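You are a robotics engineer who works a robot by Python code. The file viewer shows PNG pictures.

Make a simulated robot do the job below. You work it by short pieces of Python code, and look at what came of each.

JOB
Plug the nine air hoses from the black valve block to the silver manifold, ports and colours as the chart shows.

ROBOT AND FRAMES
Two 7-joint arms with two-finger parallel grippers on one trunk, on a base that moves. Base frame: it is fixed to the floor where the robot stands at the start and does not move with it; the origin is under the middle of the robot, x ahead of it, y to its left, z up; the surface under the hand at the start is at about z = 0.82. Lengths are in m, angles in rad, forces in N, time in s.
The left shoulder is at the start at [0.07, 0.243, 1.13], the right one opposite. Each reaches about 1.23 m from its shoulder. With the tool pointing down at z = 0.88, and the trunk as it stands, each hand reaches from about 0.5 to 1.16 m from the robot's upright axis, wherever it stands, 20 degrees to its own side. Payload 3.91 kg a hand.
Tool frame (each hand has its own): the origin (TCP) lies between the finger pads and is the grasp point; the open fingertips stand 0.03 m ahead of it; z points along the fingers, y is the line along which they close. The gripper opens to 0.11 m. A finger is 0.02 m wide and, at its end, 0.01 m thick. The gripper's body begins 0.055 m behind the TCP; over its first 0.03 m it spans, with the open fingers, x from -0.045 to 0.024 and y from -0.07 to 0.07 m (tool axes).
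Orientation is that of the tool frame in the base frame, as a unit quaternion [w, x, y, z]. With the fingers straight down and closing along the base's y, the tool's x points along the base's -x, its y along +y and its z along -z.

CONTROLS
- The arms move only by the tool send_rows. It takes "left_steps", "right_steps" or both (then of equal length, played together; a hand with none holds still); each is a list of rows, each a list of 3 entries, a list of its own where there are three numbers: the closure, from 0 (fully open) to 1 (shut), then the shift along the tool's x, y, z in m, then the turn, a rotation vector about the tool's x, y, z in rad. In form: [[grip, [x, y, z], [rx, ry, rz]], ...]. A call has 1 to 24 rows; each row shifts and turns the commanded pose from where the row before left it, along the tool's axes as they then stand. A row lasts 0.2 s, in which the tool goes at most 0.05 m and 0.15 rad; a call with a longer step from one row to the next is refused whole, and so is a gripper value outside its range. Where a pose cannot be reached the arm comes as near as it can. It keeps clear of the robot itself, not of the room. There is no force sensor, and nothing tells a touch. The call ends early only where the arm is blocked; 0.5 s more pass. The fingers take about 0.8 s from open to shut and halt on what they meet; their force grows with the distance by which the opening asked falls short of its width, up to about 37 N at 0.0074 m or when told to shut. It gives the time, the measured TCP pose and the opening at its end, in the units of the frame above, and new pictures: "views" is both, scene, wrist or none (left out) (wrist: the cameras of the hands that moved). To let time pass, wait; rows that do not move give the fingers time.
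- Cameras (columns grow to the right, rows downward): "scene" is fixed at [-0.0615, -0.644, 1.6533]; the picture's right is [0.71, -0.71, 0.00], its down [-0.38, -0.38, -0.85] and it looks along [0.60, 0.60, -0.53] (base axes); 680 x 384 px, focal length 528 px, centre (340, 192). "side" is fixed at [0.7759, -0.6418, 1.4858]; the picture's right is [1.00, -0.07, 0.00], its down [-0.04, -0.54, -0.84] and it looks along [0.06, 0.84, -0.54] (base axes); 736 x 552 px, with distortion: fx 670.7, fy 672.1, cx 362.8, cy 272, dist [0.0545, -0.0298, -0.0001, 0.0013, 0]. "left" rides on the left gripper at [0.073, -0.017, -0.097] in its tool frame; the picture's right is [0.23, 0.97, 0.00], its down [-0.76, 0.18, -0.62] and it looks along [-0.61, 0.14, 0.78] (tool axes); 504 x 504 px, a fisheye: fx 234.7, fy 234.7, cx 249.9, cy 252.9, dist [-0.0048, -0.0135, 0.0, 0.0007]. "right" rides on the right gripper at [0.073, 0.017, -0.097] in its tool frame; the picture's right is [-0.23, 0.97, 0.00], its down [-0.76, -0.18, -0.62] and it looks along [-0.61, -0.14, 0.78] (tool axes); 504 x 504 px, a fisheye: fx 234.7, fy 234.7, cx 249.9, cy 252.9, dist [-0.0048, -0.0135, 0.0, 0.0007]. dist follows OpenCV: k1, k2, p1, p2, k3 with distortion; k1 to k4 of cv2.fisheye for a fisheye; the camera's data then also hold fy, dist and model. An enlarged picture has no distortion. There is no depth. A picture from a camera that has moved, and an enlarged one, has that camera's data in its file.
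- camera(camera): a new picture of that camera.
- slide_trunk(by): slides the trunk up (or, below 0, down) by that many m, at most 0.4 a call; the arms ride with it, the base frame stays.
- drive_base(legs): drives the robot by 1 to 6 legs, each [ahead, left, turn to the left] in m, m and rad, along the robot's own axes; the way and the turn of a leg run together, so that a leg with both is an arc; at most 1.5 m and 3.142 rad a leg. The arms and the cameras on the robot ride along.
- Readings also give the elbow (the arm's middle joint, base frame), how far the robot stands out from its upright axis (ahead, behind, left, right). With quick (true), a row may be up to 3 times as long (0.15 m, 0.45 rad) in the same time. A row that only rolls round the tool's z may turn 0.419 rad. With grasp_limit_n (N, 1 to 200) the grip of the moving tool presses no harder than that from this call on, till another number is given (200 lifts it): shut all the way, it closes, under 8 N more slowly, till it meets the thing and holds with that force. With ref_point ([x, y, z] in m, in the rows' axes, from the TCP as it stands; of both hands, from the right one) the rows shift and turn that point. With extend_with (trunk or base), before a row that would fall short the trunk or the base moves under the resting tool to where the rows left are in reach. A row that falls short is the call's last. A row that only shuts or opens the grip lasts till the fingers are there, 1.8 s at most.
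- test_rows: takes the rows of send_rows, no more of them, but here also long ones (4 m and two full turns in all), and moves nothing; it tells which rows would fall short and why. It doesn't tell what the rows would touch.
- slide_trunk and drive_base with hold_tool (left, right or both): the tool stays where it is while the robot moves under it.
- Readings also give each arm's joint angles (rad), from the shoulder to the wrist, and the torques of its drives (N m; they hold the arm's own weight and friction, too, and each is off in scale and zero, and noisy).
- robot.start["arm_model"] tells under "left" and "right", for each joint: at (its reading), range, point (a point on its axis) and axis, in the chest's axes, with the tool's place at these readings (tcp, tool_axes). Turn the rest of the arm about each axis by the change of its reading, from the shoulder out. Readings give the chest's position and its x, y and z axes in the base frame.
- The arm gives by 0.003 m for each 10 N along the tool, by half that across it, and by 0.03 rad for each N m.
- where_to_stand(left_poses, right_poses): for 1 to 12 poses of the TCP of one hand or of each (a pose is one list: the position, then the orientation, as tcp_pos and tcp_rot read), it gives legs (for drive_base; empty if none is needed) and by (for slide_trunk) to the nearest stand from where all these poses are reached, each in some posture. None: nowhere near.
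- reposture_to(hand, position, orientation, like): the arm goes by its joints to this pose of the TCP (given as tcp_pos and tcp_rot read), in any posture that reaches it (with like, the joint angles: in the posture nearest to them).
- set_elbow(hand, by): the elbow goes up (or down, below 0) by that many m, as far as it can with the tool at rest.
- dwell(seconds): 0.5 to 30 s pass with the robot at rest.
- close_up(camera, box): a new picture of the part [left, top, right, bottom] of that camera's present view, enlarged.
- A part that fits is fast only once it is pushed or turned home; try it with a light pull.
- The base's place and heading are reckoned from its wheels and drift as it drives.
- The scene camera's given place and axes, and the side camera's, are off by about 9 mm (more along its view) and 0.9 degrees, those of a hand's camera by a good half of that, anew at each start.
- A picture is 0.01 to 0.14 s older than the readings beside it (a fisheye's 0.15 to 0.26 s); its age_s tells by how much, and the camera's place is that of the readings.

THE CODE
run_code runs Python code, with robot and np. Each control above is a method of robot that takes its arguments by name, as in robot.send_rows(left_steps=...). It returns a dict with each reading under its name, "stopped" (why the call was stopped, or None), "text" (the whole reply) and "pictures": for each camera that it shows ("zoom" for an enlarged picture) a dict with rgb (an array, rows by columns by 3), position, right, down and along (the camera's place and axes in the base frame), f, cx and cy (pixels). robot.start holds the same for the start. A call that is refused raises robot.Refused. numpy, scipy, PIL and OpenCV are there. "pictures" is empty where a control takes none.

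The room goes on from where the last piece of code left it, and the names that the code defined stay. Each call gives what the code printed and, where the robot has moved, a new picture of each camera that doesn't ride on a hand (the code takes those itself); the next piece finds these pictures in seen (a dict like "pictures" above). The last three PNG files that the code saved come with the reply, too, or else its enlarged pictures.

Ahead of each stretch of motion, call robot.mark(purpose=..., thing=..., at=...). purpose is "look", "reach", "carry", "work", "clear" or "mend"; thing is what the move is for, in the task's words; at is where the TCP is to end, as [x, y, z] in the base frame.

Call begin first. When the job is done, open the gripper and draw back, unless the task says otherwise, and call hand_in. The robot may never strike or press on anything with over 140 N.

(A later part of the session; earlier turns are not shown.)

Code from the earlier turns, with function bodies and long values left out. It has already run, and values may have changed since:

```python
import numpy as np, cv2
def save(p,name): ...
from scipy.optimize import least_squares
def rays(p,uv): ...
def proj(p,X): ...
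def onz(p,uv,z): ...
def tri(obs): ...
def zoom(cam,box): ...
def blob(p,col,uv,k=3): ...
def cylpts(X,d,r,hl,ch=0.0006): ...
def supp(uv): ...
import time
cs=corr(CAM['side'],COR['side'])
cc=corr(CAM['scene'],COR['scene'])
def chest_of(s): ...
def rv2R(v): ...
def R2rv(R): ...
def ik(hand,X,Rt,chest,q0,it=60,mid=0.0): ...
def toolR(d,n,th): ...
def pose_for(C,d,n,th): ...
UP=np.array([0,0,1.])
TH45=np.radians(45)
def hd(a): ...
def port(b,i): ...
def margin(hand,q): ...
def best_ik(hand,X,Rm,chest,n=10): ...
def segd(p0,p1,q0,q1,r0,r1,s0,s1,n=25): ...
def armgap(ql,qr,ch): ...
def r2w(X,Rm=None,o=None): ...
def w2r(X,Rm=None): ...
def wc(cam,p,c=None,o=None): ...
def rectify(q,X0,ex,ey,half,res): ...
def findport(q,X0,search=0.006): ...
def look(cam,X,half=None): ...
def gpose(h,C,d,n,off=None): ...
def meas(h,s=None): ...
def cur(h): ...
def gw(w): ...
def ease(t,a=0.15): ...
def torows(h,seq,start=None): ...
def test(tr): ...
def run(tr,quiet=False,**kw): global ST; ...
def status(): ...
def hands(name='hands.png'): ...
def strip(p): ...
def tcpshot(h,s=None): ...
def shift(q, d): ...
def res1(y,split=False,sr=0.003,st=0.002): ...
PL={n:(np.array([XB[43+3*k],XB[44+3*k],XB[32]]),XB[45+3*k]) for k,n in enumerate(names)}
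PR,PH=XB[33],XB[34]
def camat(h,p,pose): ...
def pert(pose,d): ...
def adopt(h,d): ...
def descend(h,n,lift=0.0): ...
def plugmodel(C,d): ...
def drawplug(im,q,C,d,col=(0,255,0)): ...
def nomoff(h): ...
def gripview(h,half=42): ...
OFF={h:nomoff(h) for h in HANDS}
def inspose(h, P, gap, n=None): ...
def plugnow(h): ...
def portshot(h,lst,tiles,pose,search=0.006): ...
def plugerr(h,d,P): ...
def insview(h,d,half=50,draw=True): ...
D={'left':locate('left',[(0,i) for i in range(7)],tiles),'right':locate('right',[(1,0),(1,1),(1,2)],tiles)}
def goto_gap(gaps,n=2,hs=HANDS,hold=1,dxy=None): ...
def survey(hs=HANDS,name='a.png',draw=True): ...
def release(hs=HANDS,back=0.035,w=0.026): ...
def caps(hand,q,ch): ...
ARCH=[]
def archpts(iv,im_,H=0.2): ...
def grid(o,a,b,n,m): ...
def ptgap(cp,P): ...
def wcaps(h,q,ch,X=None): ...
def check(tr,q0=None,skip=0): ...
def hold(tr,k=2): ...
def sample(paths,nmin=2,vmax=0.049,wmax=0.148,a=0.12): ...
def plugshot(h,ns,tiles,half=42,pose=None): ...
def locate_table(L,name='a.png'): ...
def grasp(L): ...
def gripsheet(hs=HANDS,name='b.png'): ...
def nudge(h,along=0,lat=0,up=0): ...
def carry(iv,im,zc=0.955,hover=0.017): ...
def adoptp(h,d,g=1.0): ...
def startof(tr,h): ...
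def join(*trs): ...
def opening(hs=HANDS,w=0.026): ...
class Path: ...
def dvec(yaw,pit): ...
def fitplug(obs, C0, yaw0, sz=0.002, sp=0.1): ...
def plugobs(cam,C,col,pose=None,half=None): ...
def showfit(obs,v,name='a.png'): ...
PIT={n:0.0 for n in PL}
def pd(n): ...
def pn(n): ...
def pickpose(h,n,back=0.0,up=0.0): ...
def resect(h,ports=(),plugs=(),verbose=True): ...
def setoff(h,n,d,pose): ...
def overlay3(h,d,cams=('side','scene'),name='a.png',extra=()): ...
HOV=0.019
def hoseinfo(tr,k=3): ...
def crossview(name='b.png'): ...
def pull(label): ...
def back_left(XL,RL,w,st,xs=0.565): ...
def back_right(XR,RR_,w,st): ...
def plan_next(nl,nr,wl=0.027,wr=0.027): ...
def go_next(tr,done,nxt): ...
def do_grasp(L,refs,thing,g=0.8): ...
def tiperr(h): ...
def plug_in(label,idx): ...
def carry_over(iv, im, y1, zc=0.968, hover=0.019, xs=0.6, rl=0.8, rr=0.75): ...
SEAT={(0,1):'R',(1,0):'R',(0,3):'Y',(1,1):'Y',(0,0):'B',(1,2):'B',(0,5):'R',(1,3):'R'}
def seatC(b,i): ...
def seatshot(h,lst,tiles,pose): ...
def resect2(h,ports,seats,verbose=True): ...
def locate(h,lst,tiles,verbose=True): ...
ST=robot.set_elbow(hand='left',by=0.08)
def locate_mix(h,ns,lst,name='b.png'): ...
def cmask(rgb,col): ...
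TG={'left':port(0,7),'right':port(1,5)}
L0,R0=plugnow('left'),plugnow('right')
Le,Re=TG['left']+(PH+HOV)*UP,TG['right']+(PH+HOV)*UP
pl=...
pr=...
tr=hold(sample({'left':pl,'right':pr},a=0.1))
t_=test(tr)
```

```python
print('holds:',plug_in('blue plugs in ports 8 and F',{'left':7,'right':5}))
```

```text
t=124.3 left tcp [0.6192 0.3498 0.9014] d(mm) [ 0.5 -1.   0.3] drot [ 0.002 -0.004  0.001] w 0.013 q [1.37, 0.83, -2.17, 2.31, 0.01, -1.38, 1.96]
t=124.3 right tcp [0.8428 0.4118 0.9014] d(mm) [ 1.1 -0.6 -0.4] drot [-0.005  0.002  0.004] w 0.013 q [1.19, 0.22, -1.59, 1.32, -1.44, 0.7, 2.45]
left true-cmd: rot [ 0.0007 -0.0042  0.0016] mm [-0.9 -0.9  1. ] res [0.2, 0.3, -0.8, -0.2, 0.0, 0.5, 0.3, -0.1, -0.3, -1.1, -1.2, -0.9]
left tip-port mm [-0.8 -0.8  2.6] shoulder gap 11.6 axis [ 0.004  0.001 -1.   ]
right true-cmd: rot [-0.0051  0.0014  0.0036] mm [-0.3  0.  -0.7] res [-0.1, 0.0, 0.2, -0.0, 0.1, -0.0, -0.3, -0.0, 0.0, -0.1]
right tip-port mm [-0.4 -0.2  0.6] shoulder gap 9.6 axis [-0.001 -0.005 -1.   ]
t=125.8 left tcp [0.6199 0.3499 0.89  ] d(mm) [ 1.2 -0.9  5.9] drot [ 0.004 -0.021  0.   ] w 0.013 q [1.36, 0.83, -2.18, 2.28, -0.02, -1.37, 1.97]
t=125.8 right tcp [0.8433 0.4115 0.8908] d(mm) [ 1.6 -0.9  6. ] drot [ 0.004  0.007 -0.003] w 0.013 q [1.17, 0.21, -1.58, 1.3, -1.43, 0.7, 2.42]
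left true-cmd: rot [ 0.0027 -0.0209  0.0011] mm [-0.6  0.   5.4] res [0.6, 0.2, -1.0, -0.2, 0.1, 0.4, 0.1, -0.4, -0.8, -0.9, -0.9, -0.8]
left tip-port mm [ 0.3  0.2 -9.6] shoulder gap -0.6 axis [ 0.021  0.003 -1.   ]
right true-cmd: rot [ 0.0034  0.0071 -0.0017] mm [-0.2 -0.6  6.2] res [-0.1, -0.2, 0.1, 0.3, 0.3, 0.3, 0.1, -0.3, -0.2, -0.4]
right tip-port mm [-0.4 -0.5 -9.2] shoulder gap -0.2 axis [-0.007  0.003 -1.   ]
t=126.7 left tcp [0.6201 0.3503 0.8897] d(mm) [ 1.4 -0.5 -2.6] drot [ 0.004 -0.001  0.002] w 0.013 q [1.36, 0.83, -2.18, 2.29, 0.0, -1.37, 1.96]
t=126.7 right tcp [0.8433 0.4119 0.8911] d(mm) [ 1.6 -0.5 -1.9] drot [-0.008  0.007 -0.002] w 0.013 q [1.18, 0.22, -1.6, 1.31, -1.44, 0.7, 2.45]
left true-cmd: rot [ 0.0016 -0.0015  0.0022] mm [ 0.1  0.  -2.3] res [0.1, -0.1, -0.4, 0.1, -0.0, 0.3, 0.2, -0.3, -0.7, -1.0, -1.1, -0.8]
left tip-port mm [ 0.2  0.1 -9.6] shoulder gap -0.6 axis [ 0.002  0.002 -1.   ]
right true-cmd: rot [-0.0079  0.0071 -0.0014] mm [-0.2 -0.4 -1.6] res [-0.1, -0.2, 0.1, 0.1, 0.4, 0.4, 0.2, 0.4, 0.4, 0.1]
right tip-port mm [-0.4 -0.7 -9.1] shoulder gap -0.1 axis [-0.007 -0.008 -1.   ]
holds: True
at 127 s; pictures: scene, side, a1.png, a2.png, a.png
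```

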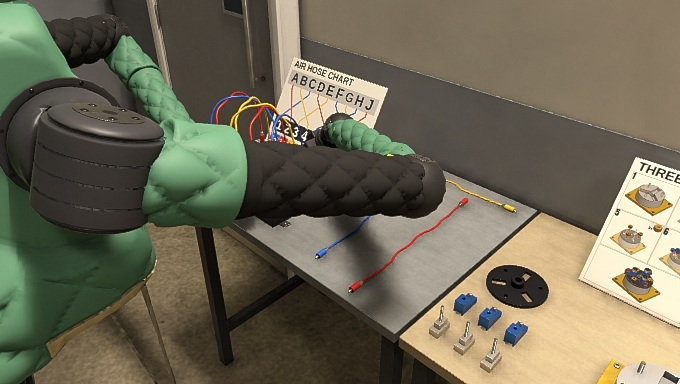

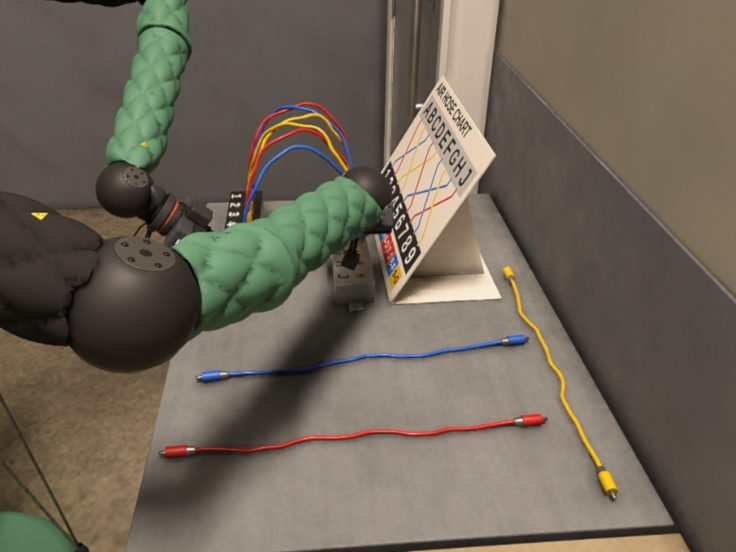

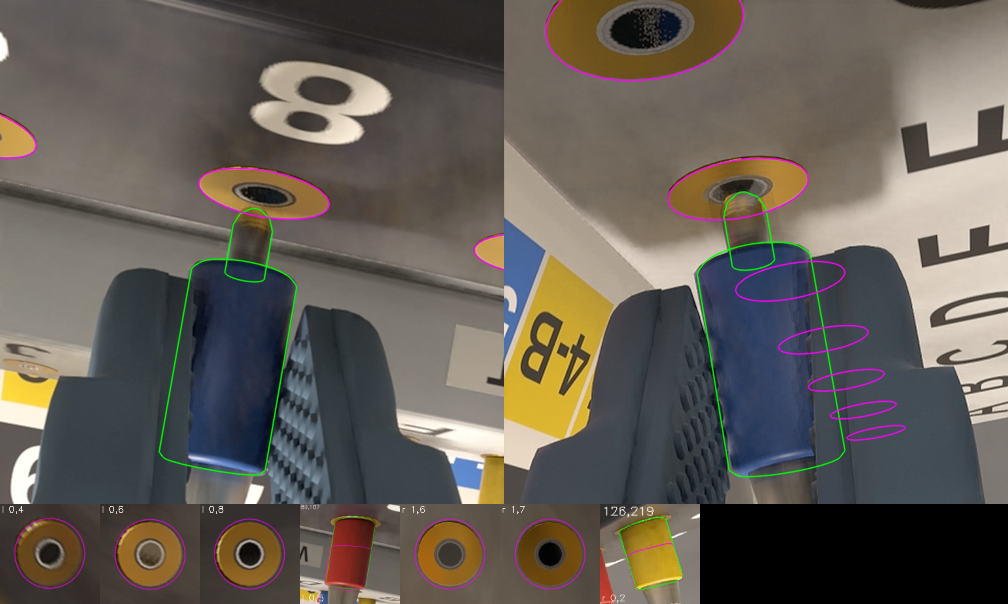

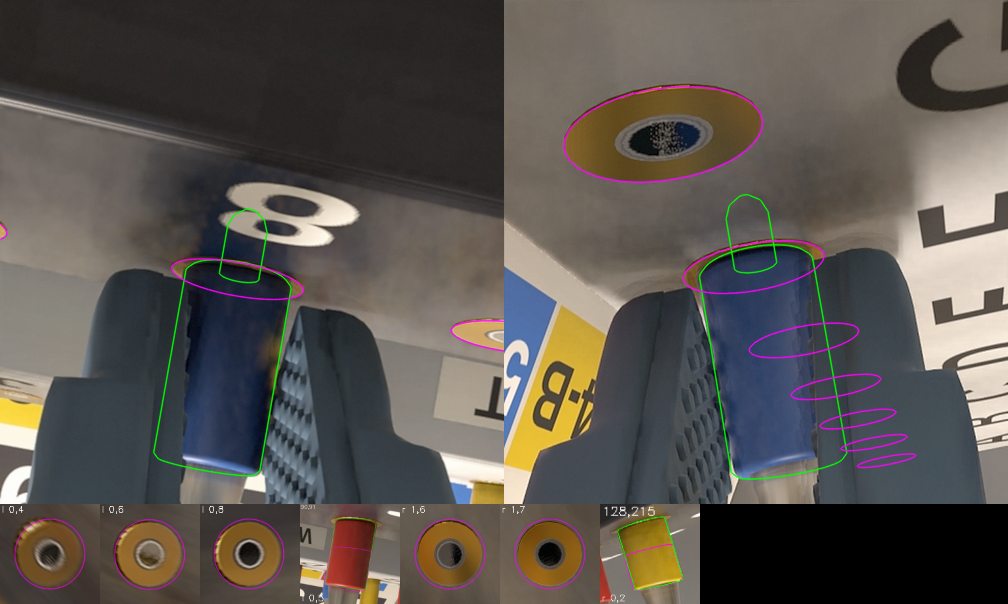

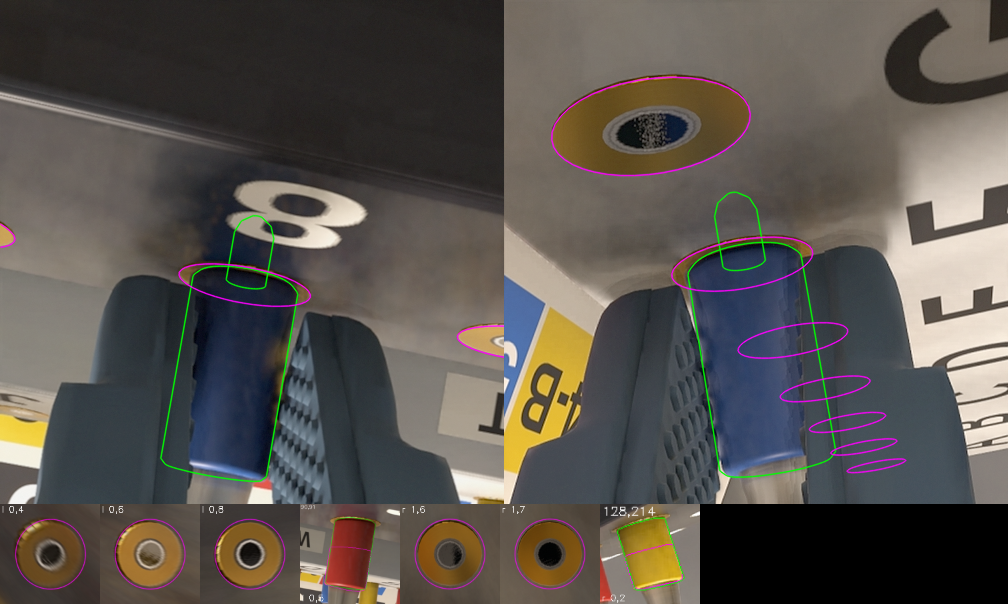

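```python
ARCH.append(archpts(7,5)); SEAT.update({(0,7):'B',(1,5):'B'})
ch=chest_of(ST); print(ch[0])
for th in (45,48):
  for head in (-90,-80,-72,-65,-58):
    X,Rm=pose_for(PL['Y3m'][0],hd(np.radians(head)),UP,np.radians(th))
    q,e=ik('right',*w2r(X,Rm),ch,[1.34,0.3,-1.94,0.6,-2.1,1.5,2.3],it=150)
    r_=robot.test_rows(right_steps=torows('right',[(np.array([0.9,0.15,0.98]),toolR(dvec(np.radians(-60),-0.8),dvec(np.radians(-60),0.77),TH45),0.7),(X+0.04*UP,Rm,0.7),(X,Rm,0.7)])[0])
    print(th,head,round(e,4),q.round(2),r_['text'][:170])
print('wall',onz(cs,[(690,548),(600,385),(505,210)],0.82))
```

```text
[0.0429 0.1716 1.3496]
45 -90 0.0347 [ 1.23 -0.08 -1.94  0.03 -2.04  1.4   1.91] right hand would fall short: row 2, 3 (row 2: the arm is stretched; short by 0.027 m and 0.07 rad; the last pose is in reach with the trunk moved by -0.15 m; with extend_
45 -80 0.0073 [ 1.26  0.01 -1.97  0.25 -2.07  1.33  1.9 ] right hand would fall short: row 3 (row 3: the arm is stretched; short by 0.028 m and 0.0 rad; the last pose is in reach with the trunk moved by -0.05 m; with extend_with
45 -72 0.0001 [ 1.29  0.11 -1.97  0.47 -2.13  1.29  1.92] every row is in reach
45 -65 0.0 [ 1.32  0.18 -1.99  0.63 -2.17  1.25  1.92] every row is in reach
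45 -58 0.0 [ 1.35  0.24 -2.02  0.74 -2.21  1.18  1.9 ] every row is in reach
48 -90 0.0315 [ 1.23 -0.08 -1.92  0.03 -2.    1.38  1.89] right hand would fall short: row 2, 3 (row 2: the arm is stretched; short by 0.023 m and 0.052 rad; the last pose is in reach with the trunk moved by -0.15 m; with extend
48 -80 0.0047 [ 1.26  0.   -1.93  0.21 -2.05  1.31  1.86] right hand would fall short: row 3 (row 3: the arm is stretched; short by 0.021 m and 0.0 rad; the last pose is in reach with the trunk moved by -0.05 m; with extend_with
48 -72 0.0001 [ 1.3   0.12 -1.94  0.48 -2.1   1.28  1.89] every row is in reach
48 -65 0.0 [ 1.32  0.19 -1.97  0.63 -2.14  1.23  1.88] every row is in reach
48 -58 0.0 [ 1.34  0.25 -1.99  0.73 -2.17  1.17  1.86] every row is in reach
wall [[ 1.1677 -0.1975  0.82  ]
 [ 1.168   0.0643  0.82  ]
 [ 1.1698  0.6081  0.82  ]]
at 127 s; pictures: scene, side
```

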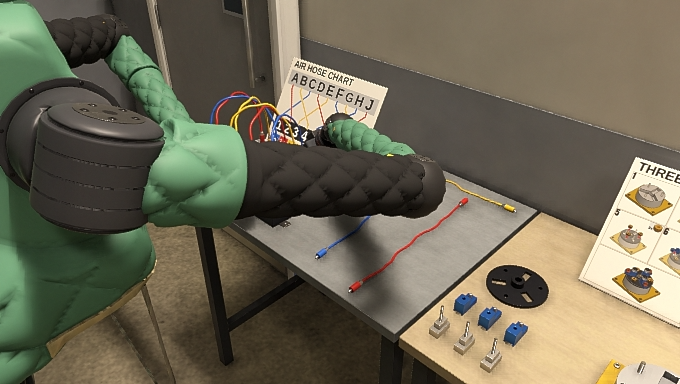

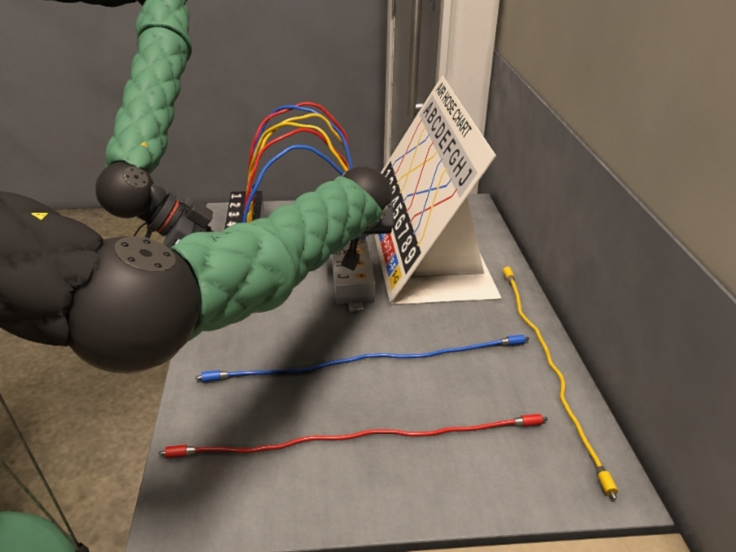

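```python
def plane(c,u1,u2):
    d=rays(c,[u1,u2]); n=np.cross(d[0],d[1]); return n/np.linalg.norm(n),c['position']
n1,p1=plane(cs,(501,55),(735,291)); n2,p2=plane(cc,(302,39),(410,66))
print('dado line point',np.linalg.solve(np.array([n1,n2,[0,1,0]]),[n1@p1,n2@p2,0.3]))
PL['Y3g']=(PL['Y3m'][0].copy(),np.radians(-68)); PIT['Y3g']=0.0
op=opening(); sl,sr=op['left'][-1],op['right'][-1]
XR,RR_=pickpose('right','Y3g',0.0,0.03)
pr=Path('right',[(0.1,sr[0]-0.04*sr[1][:,2]),(0.3,[0.85,0.27,0.955]),(0.62,[0.98,0.05,0.965]),(0.88,XR+[-0.015,0.015,0.03]),(1,XR)],[(0.14,sr[1]),(0.95,RR_)],[(0.3,sr[2]),(0.6,gw(0.04))],start=sr)
pl=Path('left',[(0.3,sl[0]-0.055*sl[1][:,2])],[],start=sl)
tr=join(op,hold(sample({'left':pl,'right':pr},a=0.1))); qq=check(tr); t_=test(tr)
```

```text
dado line point [1.1565 0.3    1.116 ]
rows 20 {'arms': (0.126, 6, 4, 0), 'left chart': (0.248, 6, 0), 'left blocks': (0.055, 6, 0), 'left arches': (0.049, 7, 0), 'right chart': (0.032, 4, 0), 'right blocks': (0.027, 5, 0), 'right arches': (0.027, 7, 0)} margins {'left': (0.12, 4, 5), 'right': (0.38, 3, 16)}
   end {'left': ([1.37, 0.86, -2.18, 2.4, 0.01, -1.44, 1.95], [0.47, 0.8, 1.25]), 'right': ([1.41, 0.16, -2.18, 0.65, -1.97, 1.25, 1.97], [0.63, -0.13, 1.24])}
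every row is in reach
at 127 s; pictures: scene, side
```

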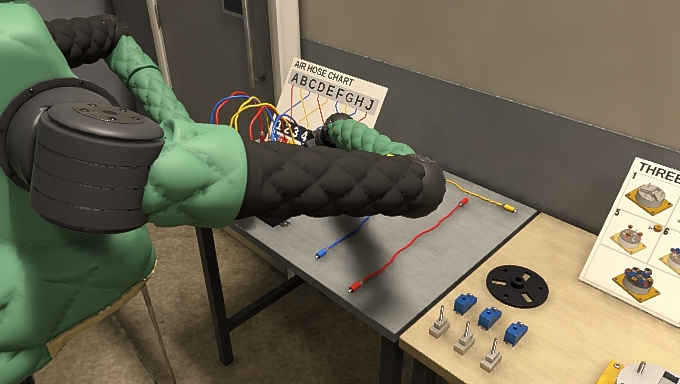

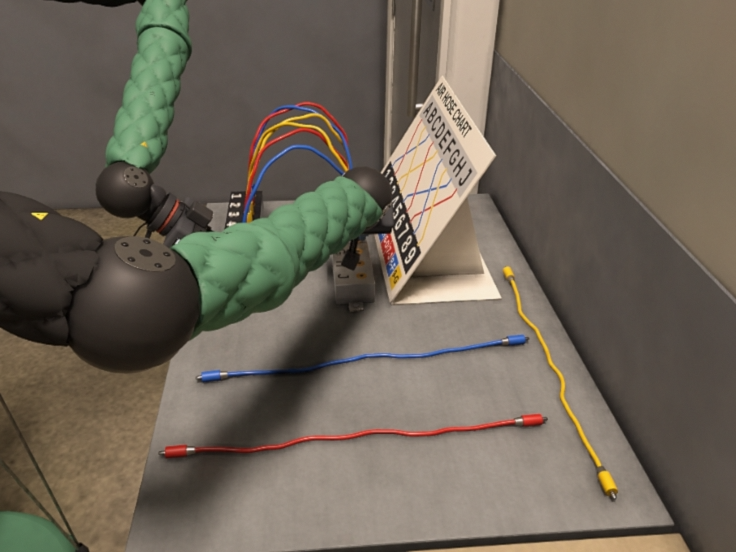

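```python
W1=zoom('side',[480,30,610,130]); W2=zoom('side',[606,210,736,310]); W3=zoom('scene',[295,20,415,88]); W4=zoom('scene',[520,90,680,180])
save(np.hstack([W1['rgb'],W2['rgb']]),'a.png'); save(np.hstack([W3['rgb'],W4['rgb']]),'b.png')
W5=zoom('side',[596,440,736,545]); save(W5,'c.png')
```

```text
at 127 s; pictures: a.png, b.png, c.png
```

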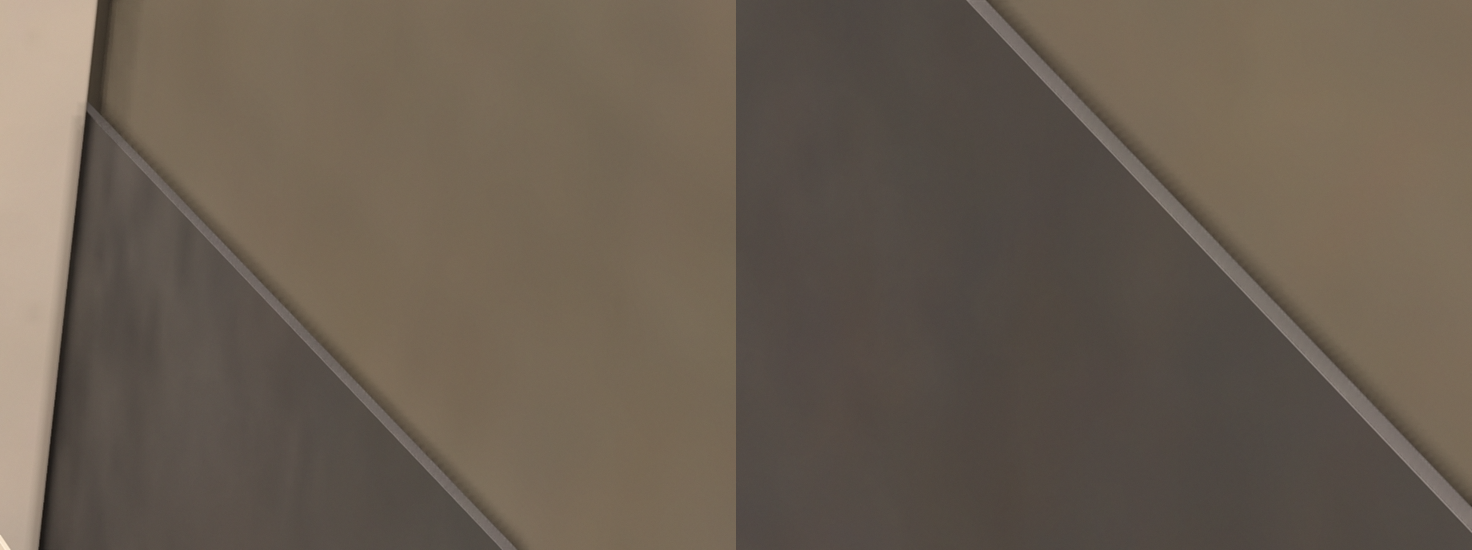

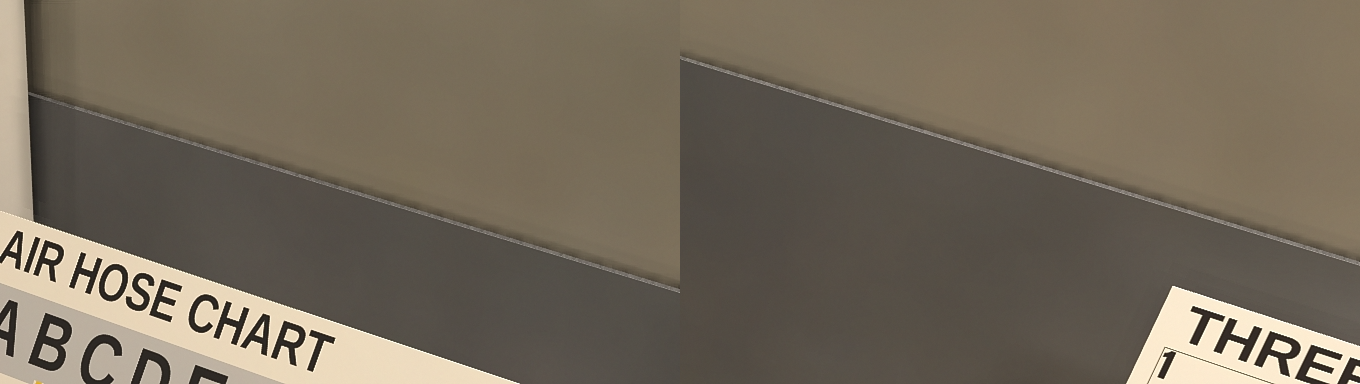

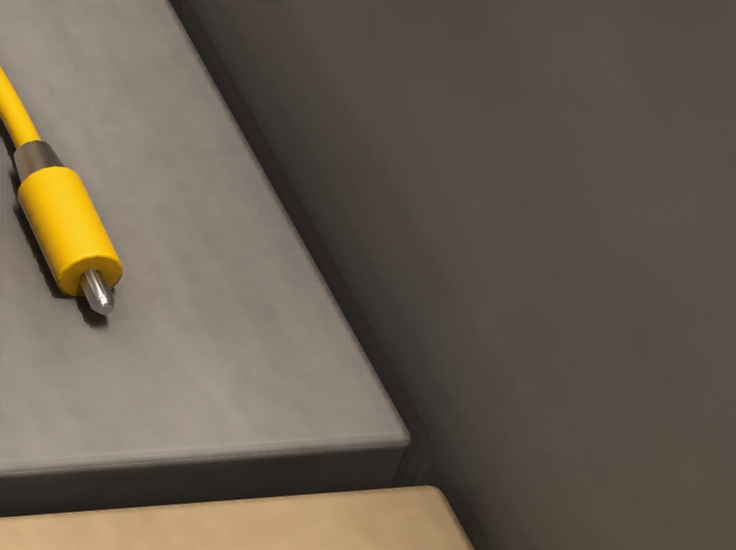

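```python
def nrm(a,b): n=np.cross(a[0],b[0]); return n/np.linalg.norm(n)
n1=nrm(rays(wc('side',W1),(87,109)),rays(wc('side',W2),(735,531))); n2=nrm(rays(wc('scene',W3),(29,95)),rays(wc('scene',W4),(679,263)))
for y_ in (-0.2,0.1,0.5): print(np.linalg.solve(np.array([n1,n2,[0,1,0]]),[n1@cs['position'],n2@cc['position'],y_]))
print('table corner',onz(wc('side',W5),[(409,437),(166,0)],0.8208))
HULL=np.array([[x_,y_,z_] for x_ in (-.024,.024) for y_ in (-.07,.07) for z_ in (-.055,-.085)]+[[.105,.032,-.105],[.105,.005,-.105],[.083,.032,-.088],[.083,.005,-.088],[.01,.032,.03],[.01,-.032,.03]])
for head in (-68,-60,-55):
    X,Rm=gpose('right',PL['Y3m'][0],hd(np.radians(head)),UP); print(head,(HULL@Rm.T+X)[:,0].max().round(4))
```

```text
[ 1.1711 -0.2     1.1013]
[1.1678 0.1    1.1008]
[1.1635 0.5    1.1001]
table corner [[ 1.1649 -0.1673  0.8208]
 [ 1.1631 -0.0391  0.8208]]
-68 1.1577
-60 1.1484
-55 1.1422
at 127 s; pictures: none, as the robot has not moved
```

```python
PL['Y3g']=(PL['Y3m'][0].copy(),np.radians(-66))
XR,RR_=pickpose('right','Y3g',0.0,0.03); XR=XR+[-0.003,0,0]
pr=Path('right',[(0.1,sr[0]-0.04*sr[1][:,2]),(0.3,[0.85,0.27,0.955]),(0.62,[0.97,0.05,0.965]),(0.88,XR+[-0.025,0.015,0.03]),(1,XR)],[(0.14,sr[1]),(0.9,RR_)],[(0.3,sr[2]),(0.6,gw(0.04))],start=sr)
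tr=join(op,hold(sample({'left':pl,'right':pr},a=0.12))); qq=check(tr); t_=test(tr)
wallx=lambda seq:max((HULL@R_.T+X_)[:,0].max() for X_,R_,_ in seq)
print('max x',wallx(tr['right']))
if 'every row' in t_['text'] and wallx(tr['right'])<1.157:
    robot.mark(purpose='clear',thing='blue air hose 8-F',at=[float(v) for v in tr['left'][-1][0]])
    run({h:s[:2] for h,s in tr.items()},quiet=True)
    robot.mark(purpose='reach',thing='free plug of the yellow air hose for 9-G',at=[float(v) for v in XR])
    run({h:s[2:] for h,s in tr.items()})
    locate_table({'right':['Y3m']}); hands()
```

```text
rows 20 {'arms': (0.126, 6, 4, 0), 'left chart': (0.248, 6, 0), 'left blocks': (0.055, 6, 0), 'left arches': (0.049, 7, 0), 'right chart': (0.032, 4, 0), 'right blocks': (0.027, 5, 0), 'right arches': (0.027, 7, 0)} margins {'left': (0.12, 4, 5), 'right': (0.37, 3, 16)}
   end {'left': ([1.37, 0.86, -2.18, 2.4, 0.01, -1.44, 1.95], [0.47, 0.8, 1.25]), 'right': ([1.42, 0.18, -2.19, 0.71, -1.99, 1.24, 1.98], [0.63, -0.14, 1.25])}
every row is in reach
max x 1.1524921805331099
t=131.8 left tcp [0.5779 0.3517 0.9239] d(mm) [ 1.4  0.9 -1.7] drot [0.002 0.    0.001] w 0.0261 q [1.37, 0.86, -2.19, 2.41, -0.0, -1.46, 1.96]
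t=131.8 right tcp [ 1.0988 -0.0965  0.8812] d(mm) [1.4 0.4 1. ] drot [0.001 0.002 0.003] w 0.04 q [1.44, 0.2, -2.16, 0.75, -2.02, 1.26, 2.0]
right true-cmd: rot [0.0012 0.0021 0.0026] mm [0.1 1.1 0.9] rms 0.16
at 132 s; pictures: scene, side, a.png, hands.png
```

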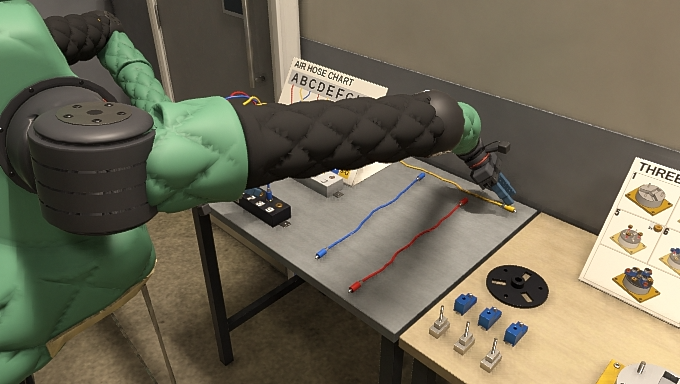

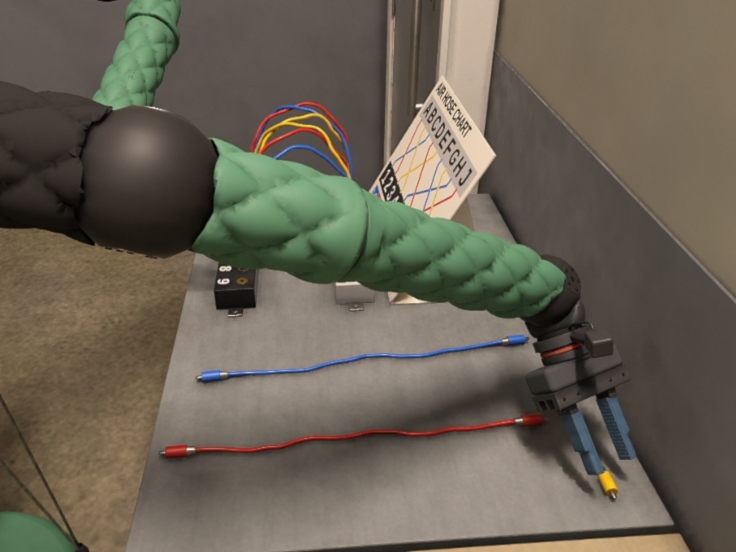

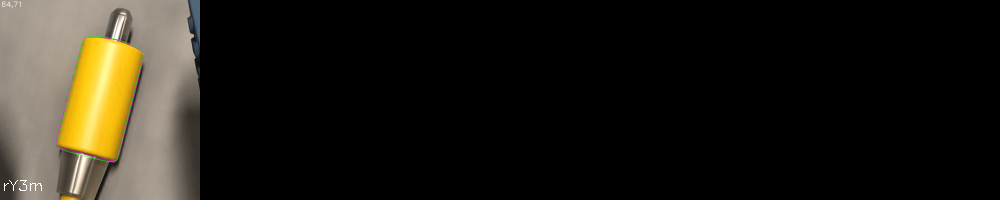

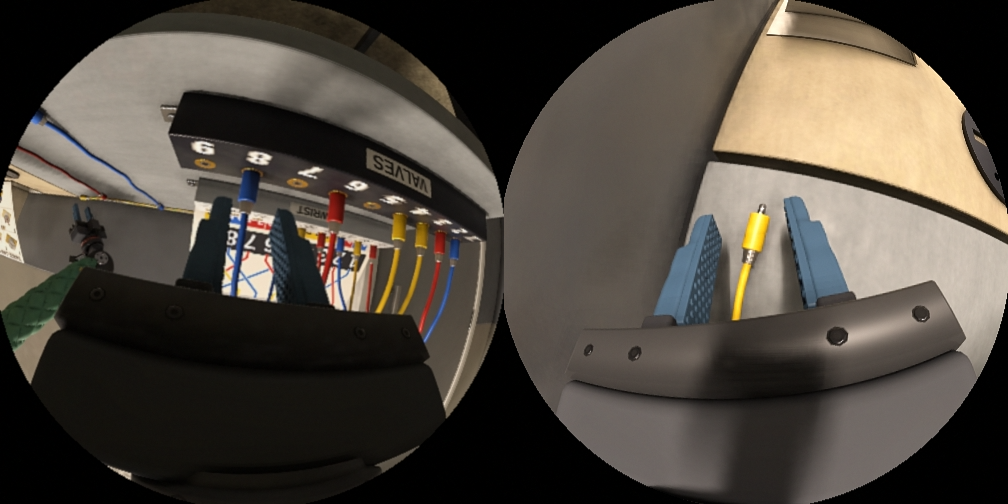

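```python
PL['Y3g']=(PL['Y3m'][0]-0.004*hd(np.radians(-90))+0.004*hd(np.radians(-66))+np.array([-0.001,0,0]),np.radians(-66))
adoptp('right',D['right'],0.7)
tr=hold(sample({'right':descend('right','Y3g',0.0005)},nmin=4,a=0.3),1); e=tr['right'][-1]
tr['right']+=[(e[0],e[1],gw(w)) for w in (0.028,0.02,0.015)]+[(e[0],e[1],1.0)]*3
print('max x',wallx(tr['right'])); t_=test(tr)
if 'every row' in t_['text']:
    run(tr); OFF['right']=nomoff('right'); D['right']=np.zeros(6); overlay3('right',D['right']); gripsheet(('right',))
```

```text
max x 1.156119127105413
every row is in reach
t=135.1 left tcp [0.578  0.3518 0.9239] d(mm) [ 1.5  1.  -1.7] drot [0.002 0.    0.001] w 0.0261 q [1.37, 0.86, -2.18, 2.41, 0.0, -1.46, 1.96]
t=135.1 right tcp [ 1.1025 -0.0963  0.8516] d(mm) [1.4 0.3 0.9] drot [ 0.     0.004 -0.003] w 0.0132 q [1.38, 0.17, -2.16, 0.65, -2.02, 1.22, 1.97]
at 135 s; pictures: scene, side, a.png, b.png
```

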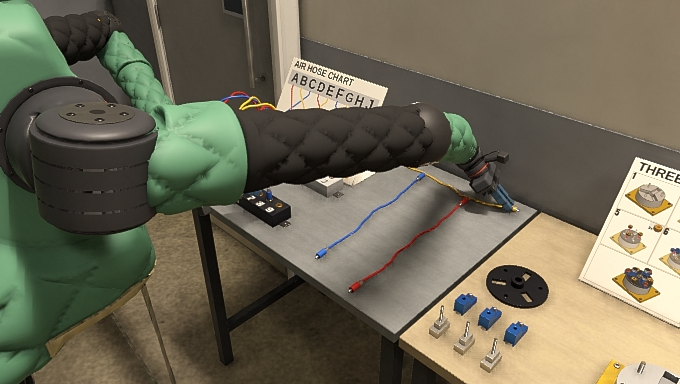

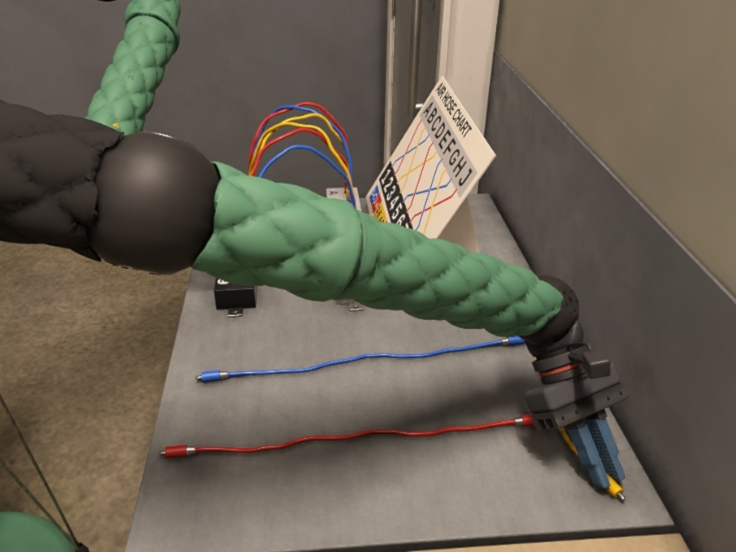

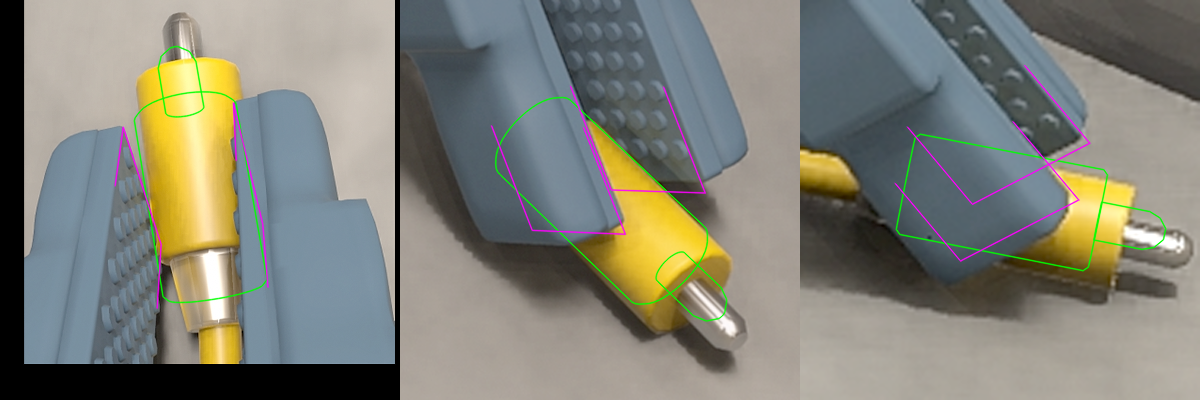

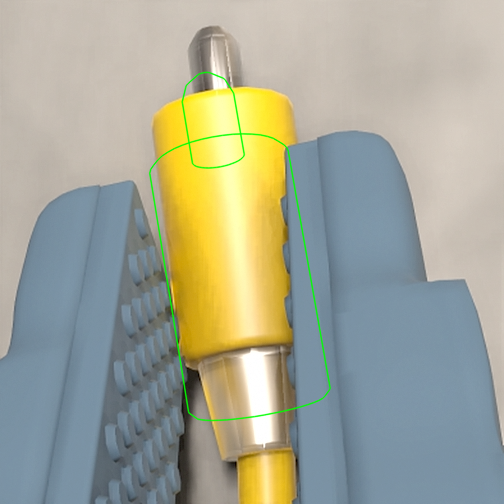

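```python
def offpose(h,al,lat,up,yaw,pit=0.0):
    c0,a0=nomoff(h); n0=np.array([a0[2],0,-a0[0]]); ey=np.array([0,1.,0])
    a=a0+np.tan(yaw)*ey+np.tan(pit)*n0; return c0+0.001*(al*a0+lat*ey+up*n0),a/np.linalg.norm(a)
def fit_inhand(h,col,up,pit=0.0,x0=(0,0,0),name='b.png'):
    p,q=gripview(h); X,Rm=cur(h); v=np.array(x0,float)
    for it in range(3):
        c,a=offpose(h,v[0],v[1],up,v[2],pit); C=X+Rm@c; A_=Rm@a
        fr,re=proj(q,np.array([C+PH*A_,C-PH*A_])); f_=(fr-re)/np.linalg.norm(fr-re); s_=np.array([-f_[1],f_[0]])*(1 if h=='left' else -1)
        reg=np.zeros(p['rgb'].shape[:2],np.uint8); cv2.fillConvexPoly(reg,cv2.convexHull(np.round(proj(q,cylpts(C,A_,PR+0.0015,PH+0.002))).astype(np.int32)),1)
        pp=dict(p); pp['rgb']=p['rgb']*reg[...,None]; hh=blob(pp,col,proj(q,C)[0],k=9)
        dirs=np.array([np.cos(t)*f_+np.sin(t)*s_ for t in np.radians([-45,-25,25,45,65,80,100,115,135])]); sp=(hh@dirs.T).max(0)
        def f(v):
            c,a=offpose(h,v[0],v[1],up,v[2],pit); return ((proj(q,cylpts(X+Rm@c,Rm@a,PR,PH))@dirs.T).max(0)-sp)/1.5
        s=least_squares(f,v,x_scale=[1,1,0.03],loss='soft_l1'); v=s.x
    print(h,'along %.1f lat %.1f yaw %.1f deg'%(v[0],v[1],np.degrees(v[2])),s.fun.round(1))
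    OFF[h]=offpose(h,v[0],v[1],up,v[2],pit); return v
vR=fit_inhand('right','Y',-0.6,x0=(6,0.5,0.04)); overlay3('right',np.zeros(6))
```

```text
right along 5.2 lat 0.6 yaw 1.9 deg [-0.4  0.7  0.1 -0.6 -0.1  0.3 -0.3  1.1 -0.4]
at 135 s; pictures: a.png
```

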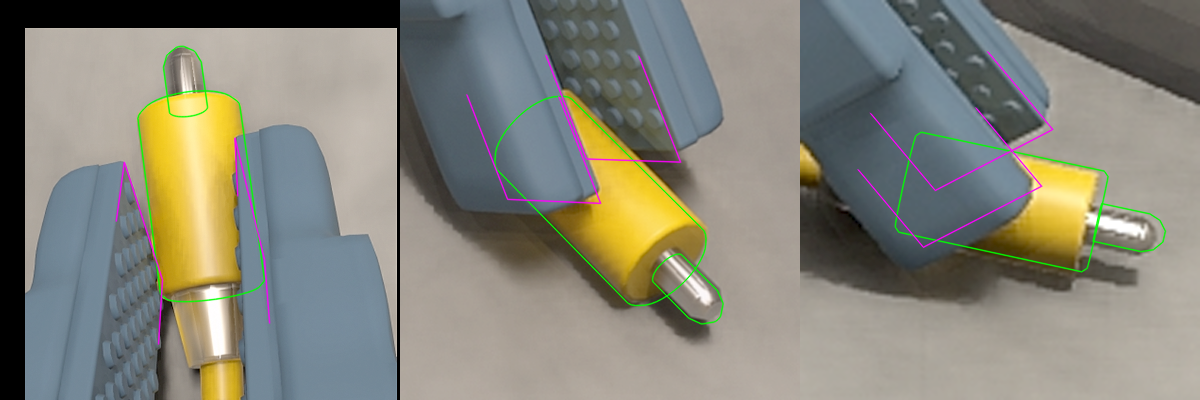

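```python
C0=plugnow('right'); R0=cur('right')[1]; yawR=lambda a:rv2R(np.array([0,0,np.radians(a)]))
pr=Path('right',[(0.08,C0+[-0.003,0,0.035]),(0.5,[1.10,-0.115,1.08]),(0.8,[1.09,0.0,1.215]),(1,[1.06,0.055,1.28])],[(0.75,R0),(1,yawR(6)@R0)],ref=OFF['right'][0])
tr=sample({'right':pr},nmin=18,a=0.15); check(tr); t_=test(tr); print('max x',wallx(tr['right']))
if 'every row' in t_['text'] and wallx(tr['right'])<1.1575:
    robot.mark(purpose='carry',thing='yellow air hose for 9-G, out from behind the chart',at=[float(v) for v in tr['right'][-1][0]])
    run(tr); hands()
```

```text
rows 18 {'arms': (0.402, 3, 0, 0), 'right chart': (0.214, 3, 3), 'right blocks': (0.301, 3, 0), 'right arches': (0.414, 3, 1)} margins {'left': (9,), 'right': (0.37, 6, 16)}
   end {'right': ([1.9, 0.19, -2.02, 1.12, -1.85, 1.64, 1.9], [0.62, -0.15, 1.51])}
every row is in reach
max x 1.1555044565649526
t=139.7 left tcp [0.5782 0.3519 0.9237] d(mm) [ 1.7  1.1 -1.9] drot [0.002 0.    0.001] w 0.0261 q [1.37, 0.86, -2.18, 2.41, 0.0, -1.46, 1.96]
t=139.7 right tcp [1.0511 0.0753 1.3019] d(mm) [ 2.2 -0.2 -0.7] drot [-0.006  0.003 -0.004] w 0.0132 q [1.93, 0.2, -2.04, 1.14, -1.83, 1.64, 1.92]
at 140 s; pictures: scene, side, hands.png
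```

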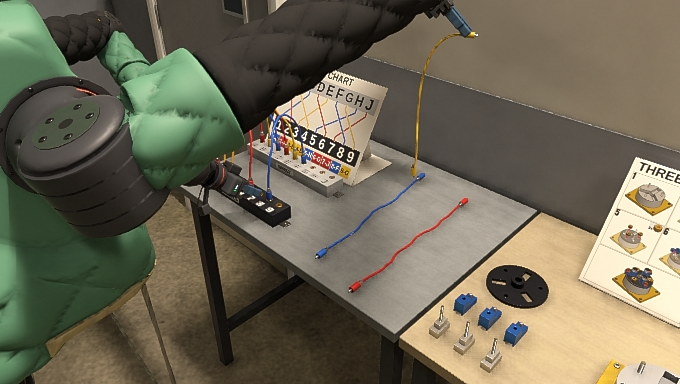

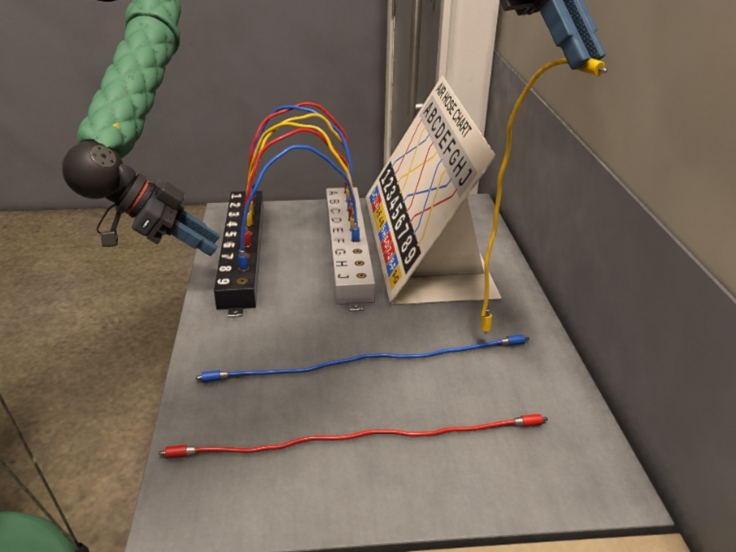

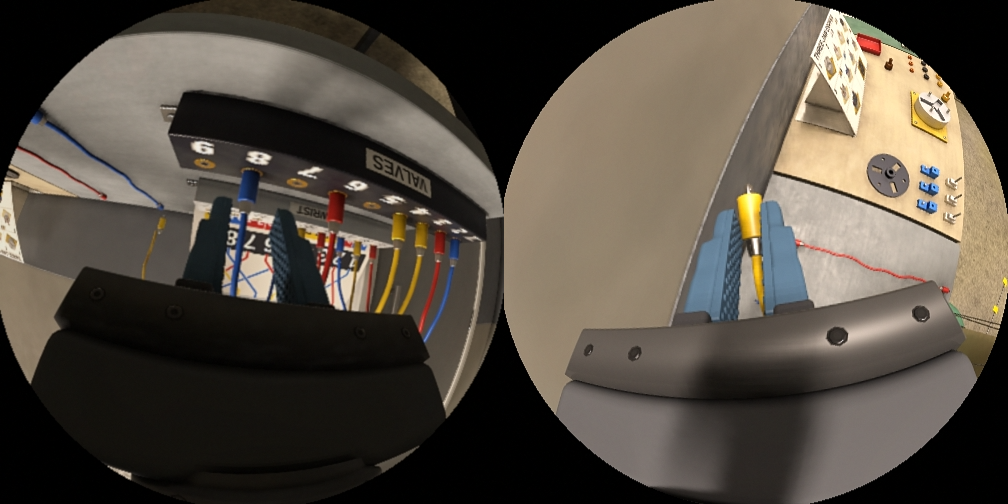

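```python
Ch,e=tri([(cs,(487,321)),(cc,(414,171))]); print(Ch,e)
def fitfree(obs,C0,d0):
    d0=np.array(d0,float); d0/=np.linalg.norm(d0); e1=np.cross(d0,[0,1,0.]); e1/=np.linalg.norm(e1); e2=np.cross(d0,e1)
    dv=lambda v:(d0+v[3]*e1+v[4]*e2)/np.linalg.norm(d0+v[3]*e1+v[4]*e2)
    def f(v): return np.concatenate([(supp(proj(q,cylpts(v[:3],dv(v),PR,PH)))-supp(hh))/s for q,hh,s in obs]+[v[3:]/0.5])
    s=least_squares(f,np.r_[C0,0,0],x_scale=[.001,.001,.001,.03,.03]); s=least_squares(f,s.x,x_scale=[.001,.001,.001,.03,.03],loss='soft_l1')
    d=dv(s.x); print('plug',s.x[:3].round(4),'axis',d.round(3),'rms %.2f'%np.sqrt(np.mean(s.fun**2))); return np.r_[s.x[:3],np.arctan2(d[1],d[0]),np.arcsin(d[2])]
obs=[plugobs('side',Ch,'Y'),plugobs('scene',Ch,'Y')]
v=fitfree(obs,Ch,-UP); showfit(obs,v,'b.png')
print('relative to held plug',v[:3]-plugnow('right'))
vR=fit_inhand('right','Y',-0.6,x0=vR); overlay3('right',np.r_[R2rv(meas('right')[1]@cur('right')[1].T),0.001,0,-0.0007])
```

```text
[1.0198 0.1542 0.873 ] [0.0007 0.0007]
plug [1.0227 0.1643 0.8781] axis [-0.244 -0.706 -0.665] rms 50.86
relative to held plug [-0.0373  0.1093 -0.4019]
right along 5.4 lat 0.7 yaw 1.7 deg [-0.5  1.4  0.7 -0.5 -0.2  0.1 -0.6  0.2  1.1]
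at 145 s; pictures: b.png, a.png
```

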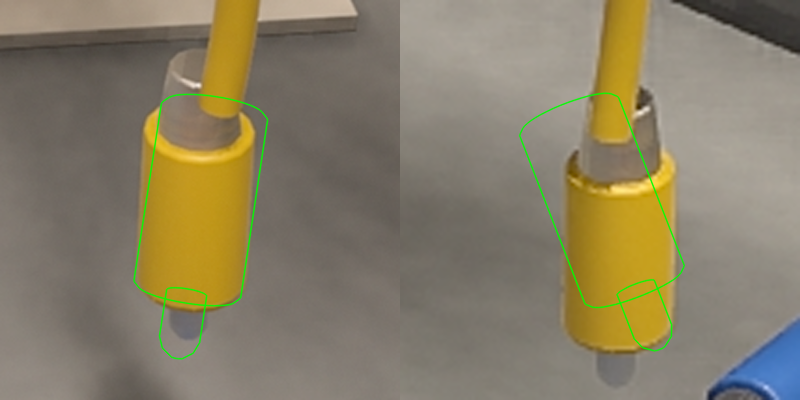

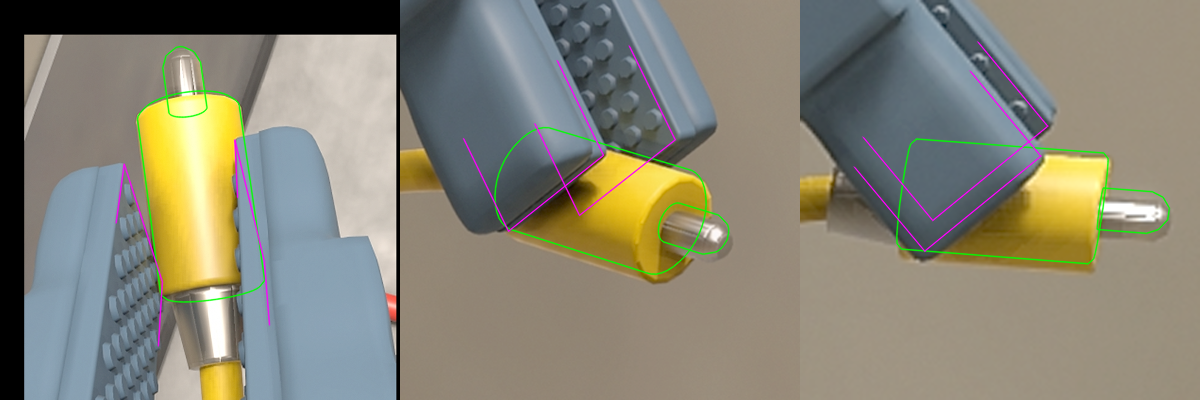

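```python
def track(C,n=8,cam='side'):
    out=[]
    for k in range(n):
        r_=robot.camera(camera=cam); p=r_['pictures'][cam]; u=proj(wc(cam,p),C)[0]
        u0,v0=int(u[0]),int(u[1]); m=cmask(p['rgb'][v0-9:v0+16,u0-40:u0+40],'Y'); ys,xs=np.nonzero(m)
        out.append((round(float(xs.mean()+u0-40),1),round(float(ys.max()+v0-9),1))); time.sleep(0.05)
    return out
print(track(Ch,12)); print(track(Ch,12,'scene'))
C0=plugnow('right'); R0=cur('right')[1]
Cc=np.array([0.648,0.21,0.93]); Rc=toolR(hd(0),UP,TH45); CR=Cc+np.array([0.106,-0.012,0.407])
pr=Path('right',[(0.3,[0.97,0.075,1.315]),(1,CR)],[(1,Rc)],ref=OFF['right'][0])
Xc,RcL=gpose('left',Cc+[-0.05,0,0.0],-UP,[-1,0,0])
pl=Path('left',[(0.3,cur('left')[0]+[-0.005,-0.04,0.01]),(0.8,Xc)],[(0.8,RcL)],[(0.6,gw(0.04))])
tr=hold(sample({'left':pl,'right':pr},nmin=22,a=0.45),1); check(tr); t_=test(tr)
```

```text
[(474.6, 327.0), (474.6, 327.0), (474.6, 327.0), (474.6, 327.0), (474.6, 327.0), (474.6, 327.0), (474.6, 327.0), (474.6, 327.0), (474.6, 327.0), (474.6, 327.0), (474.6, 327.0), (474.6, 327.0)]
[(407.5, 176.0), (407.5, 176.0), (407.5, 176.0), (407.5, 176.0), (407.6, 176.0), (407.6, 176.0), (407.5, 176.0), (407.5, 176.0), (407.5, 176.0), (407.5, 176.0), (407.5, 176.0), (407.5, 176.0)]
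rows 23 {'arms': (0.298, 2, 4, 21), 'left chart': (0.299, 6, 0), 'left blocks': (0.105, 6, 0), 'left arches': (0.098, 7, 0), 'right chart': (0.265, 7, 0), 'right blocks': (0.496, 7, 0), 'right arches': (0.356, 4, 21)} margins {'left': (0.11, 4, 4), 'right': (0.38, 6, 0)}
   end {'left': ([1.32, 0.55, -2.05, 2.34, 0.17, -1.66, 1.99], [0.56, 0.67, 1.22]), 'right': ([2.15, 0.47, -1.88, 2.11, -1.95, 1.33, 1.72], [0.53, -0.29, 1.61])}
every row is in reach
at 146 s; pictures: scene, side
```

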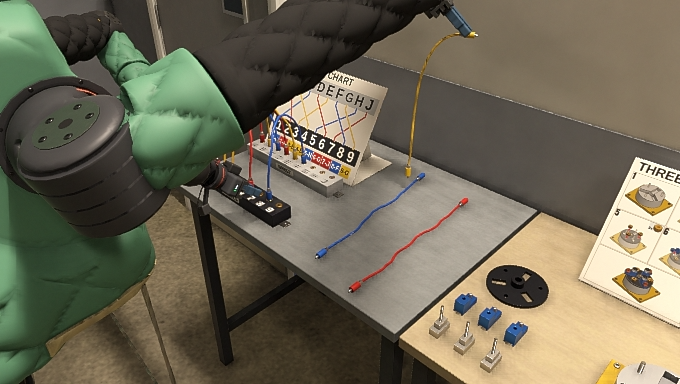

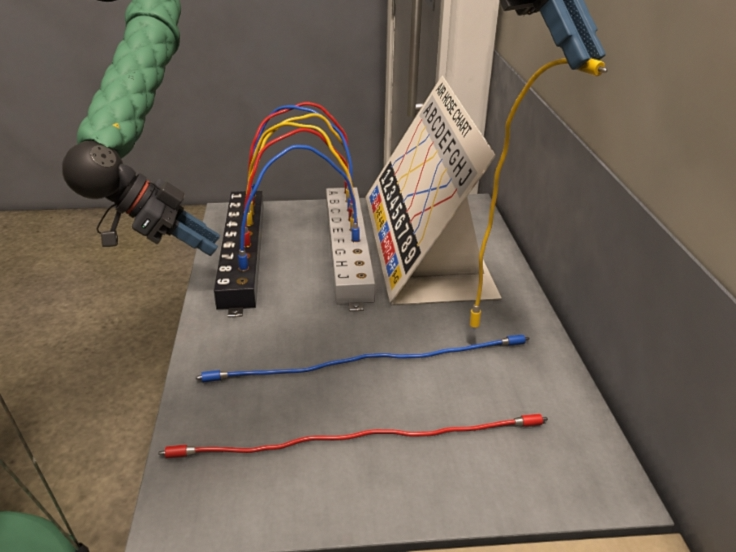

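```python
def sway(C,n=10):
    out=[]
    for k in range(n):
        p=robot.camera(camera='side')['pictures']['side']; u=proj(wc('side',p),C)[0]
        u0,v0=int(u[0]),int(u[1]); m=cmask(p['rgb'][v0-9:v0+22,u0-40:u0+40],'Y'); ys,xs=np.nonzero(m)
        out.append((round(float(xs.mean()+u0-40),1),int(ys.max()+v0-9)))
    return out
ST=robot.dwell(seconds=0.5); print(ST['time'],sway(Ch,14))
ST=robot.dwell(seconds=4); print(ST['time'],sway(Ch,14))
```

```text
146.1 [(474.6, 327), (474.6, 327), (474.6, 327), (474.6, 327), (474.6, 327), (474.6, 327), (474.6, 327), (474.6, 327), (474.6, 327), (474.6, 327), (474.6, 327), (474.5, 327), (474.6, 327), (474.6, 327)]
150.1 [(474.6, 327), (474.6, 327), (474.6, 327), (474.6, 327), (474.6, 327), (474.6, 327), (474.6, 327), (474.6, 327), (474.6, 327), (474.6, 327), (474.6, 327), (474.6, 327), (474.6, 327), (474.6, 327)]
at 150 s; pictures: scene, side
```

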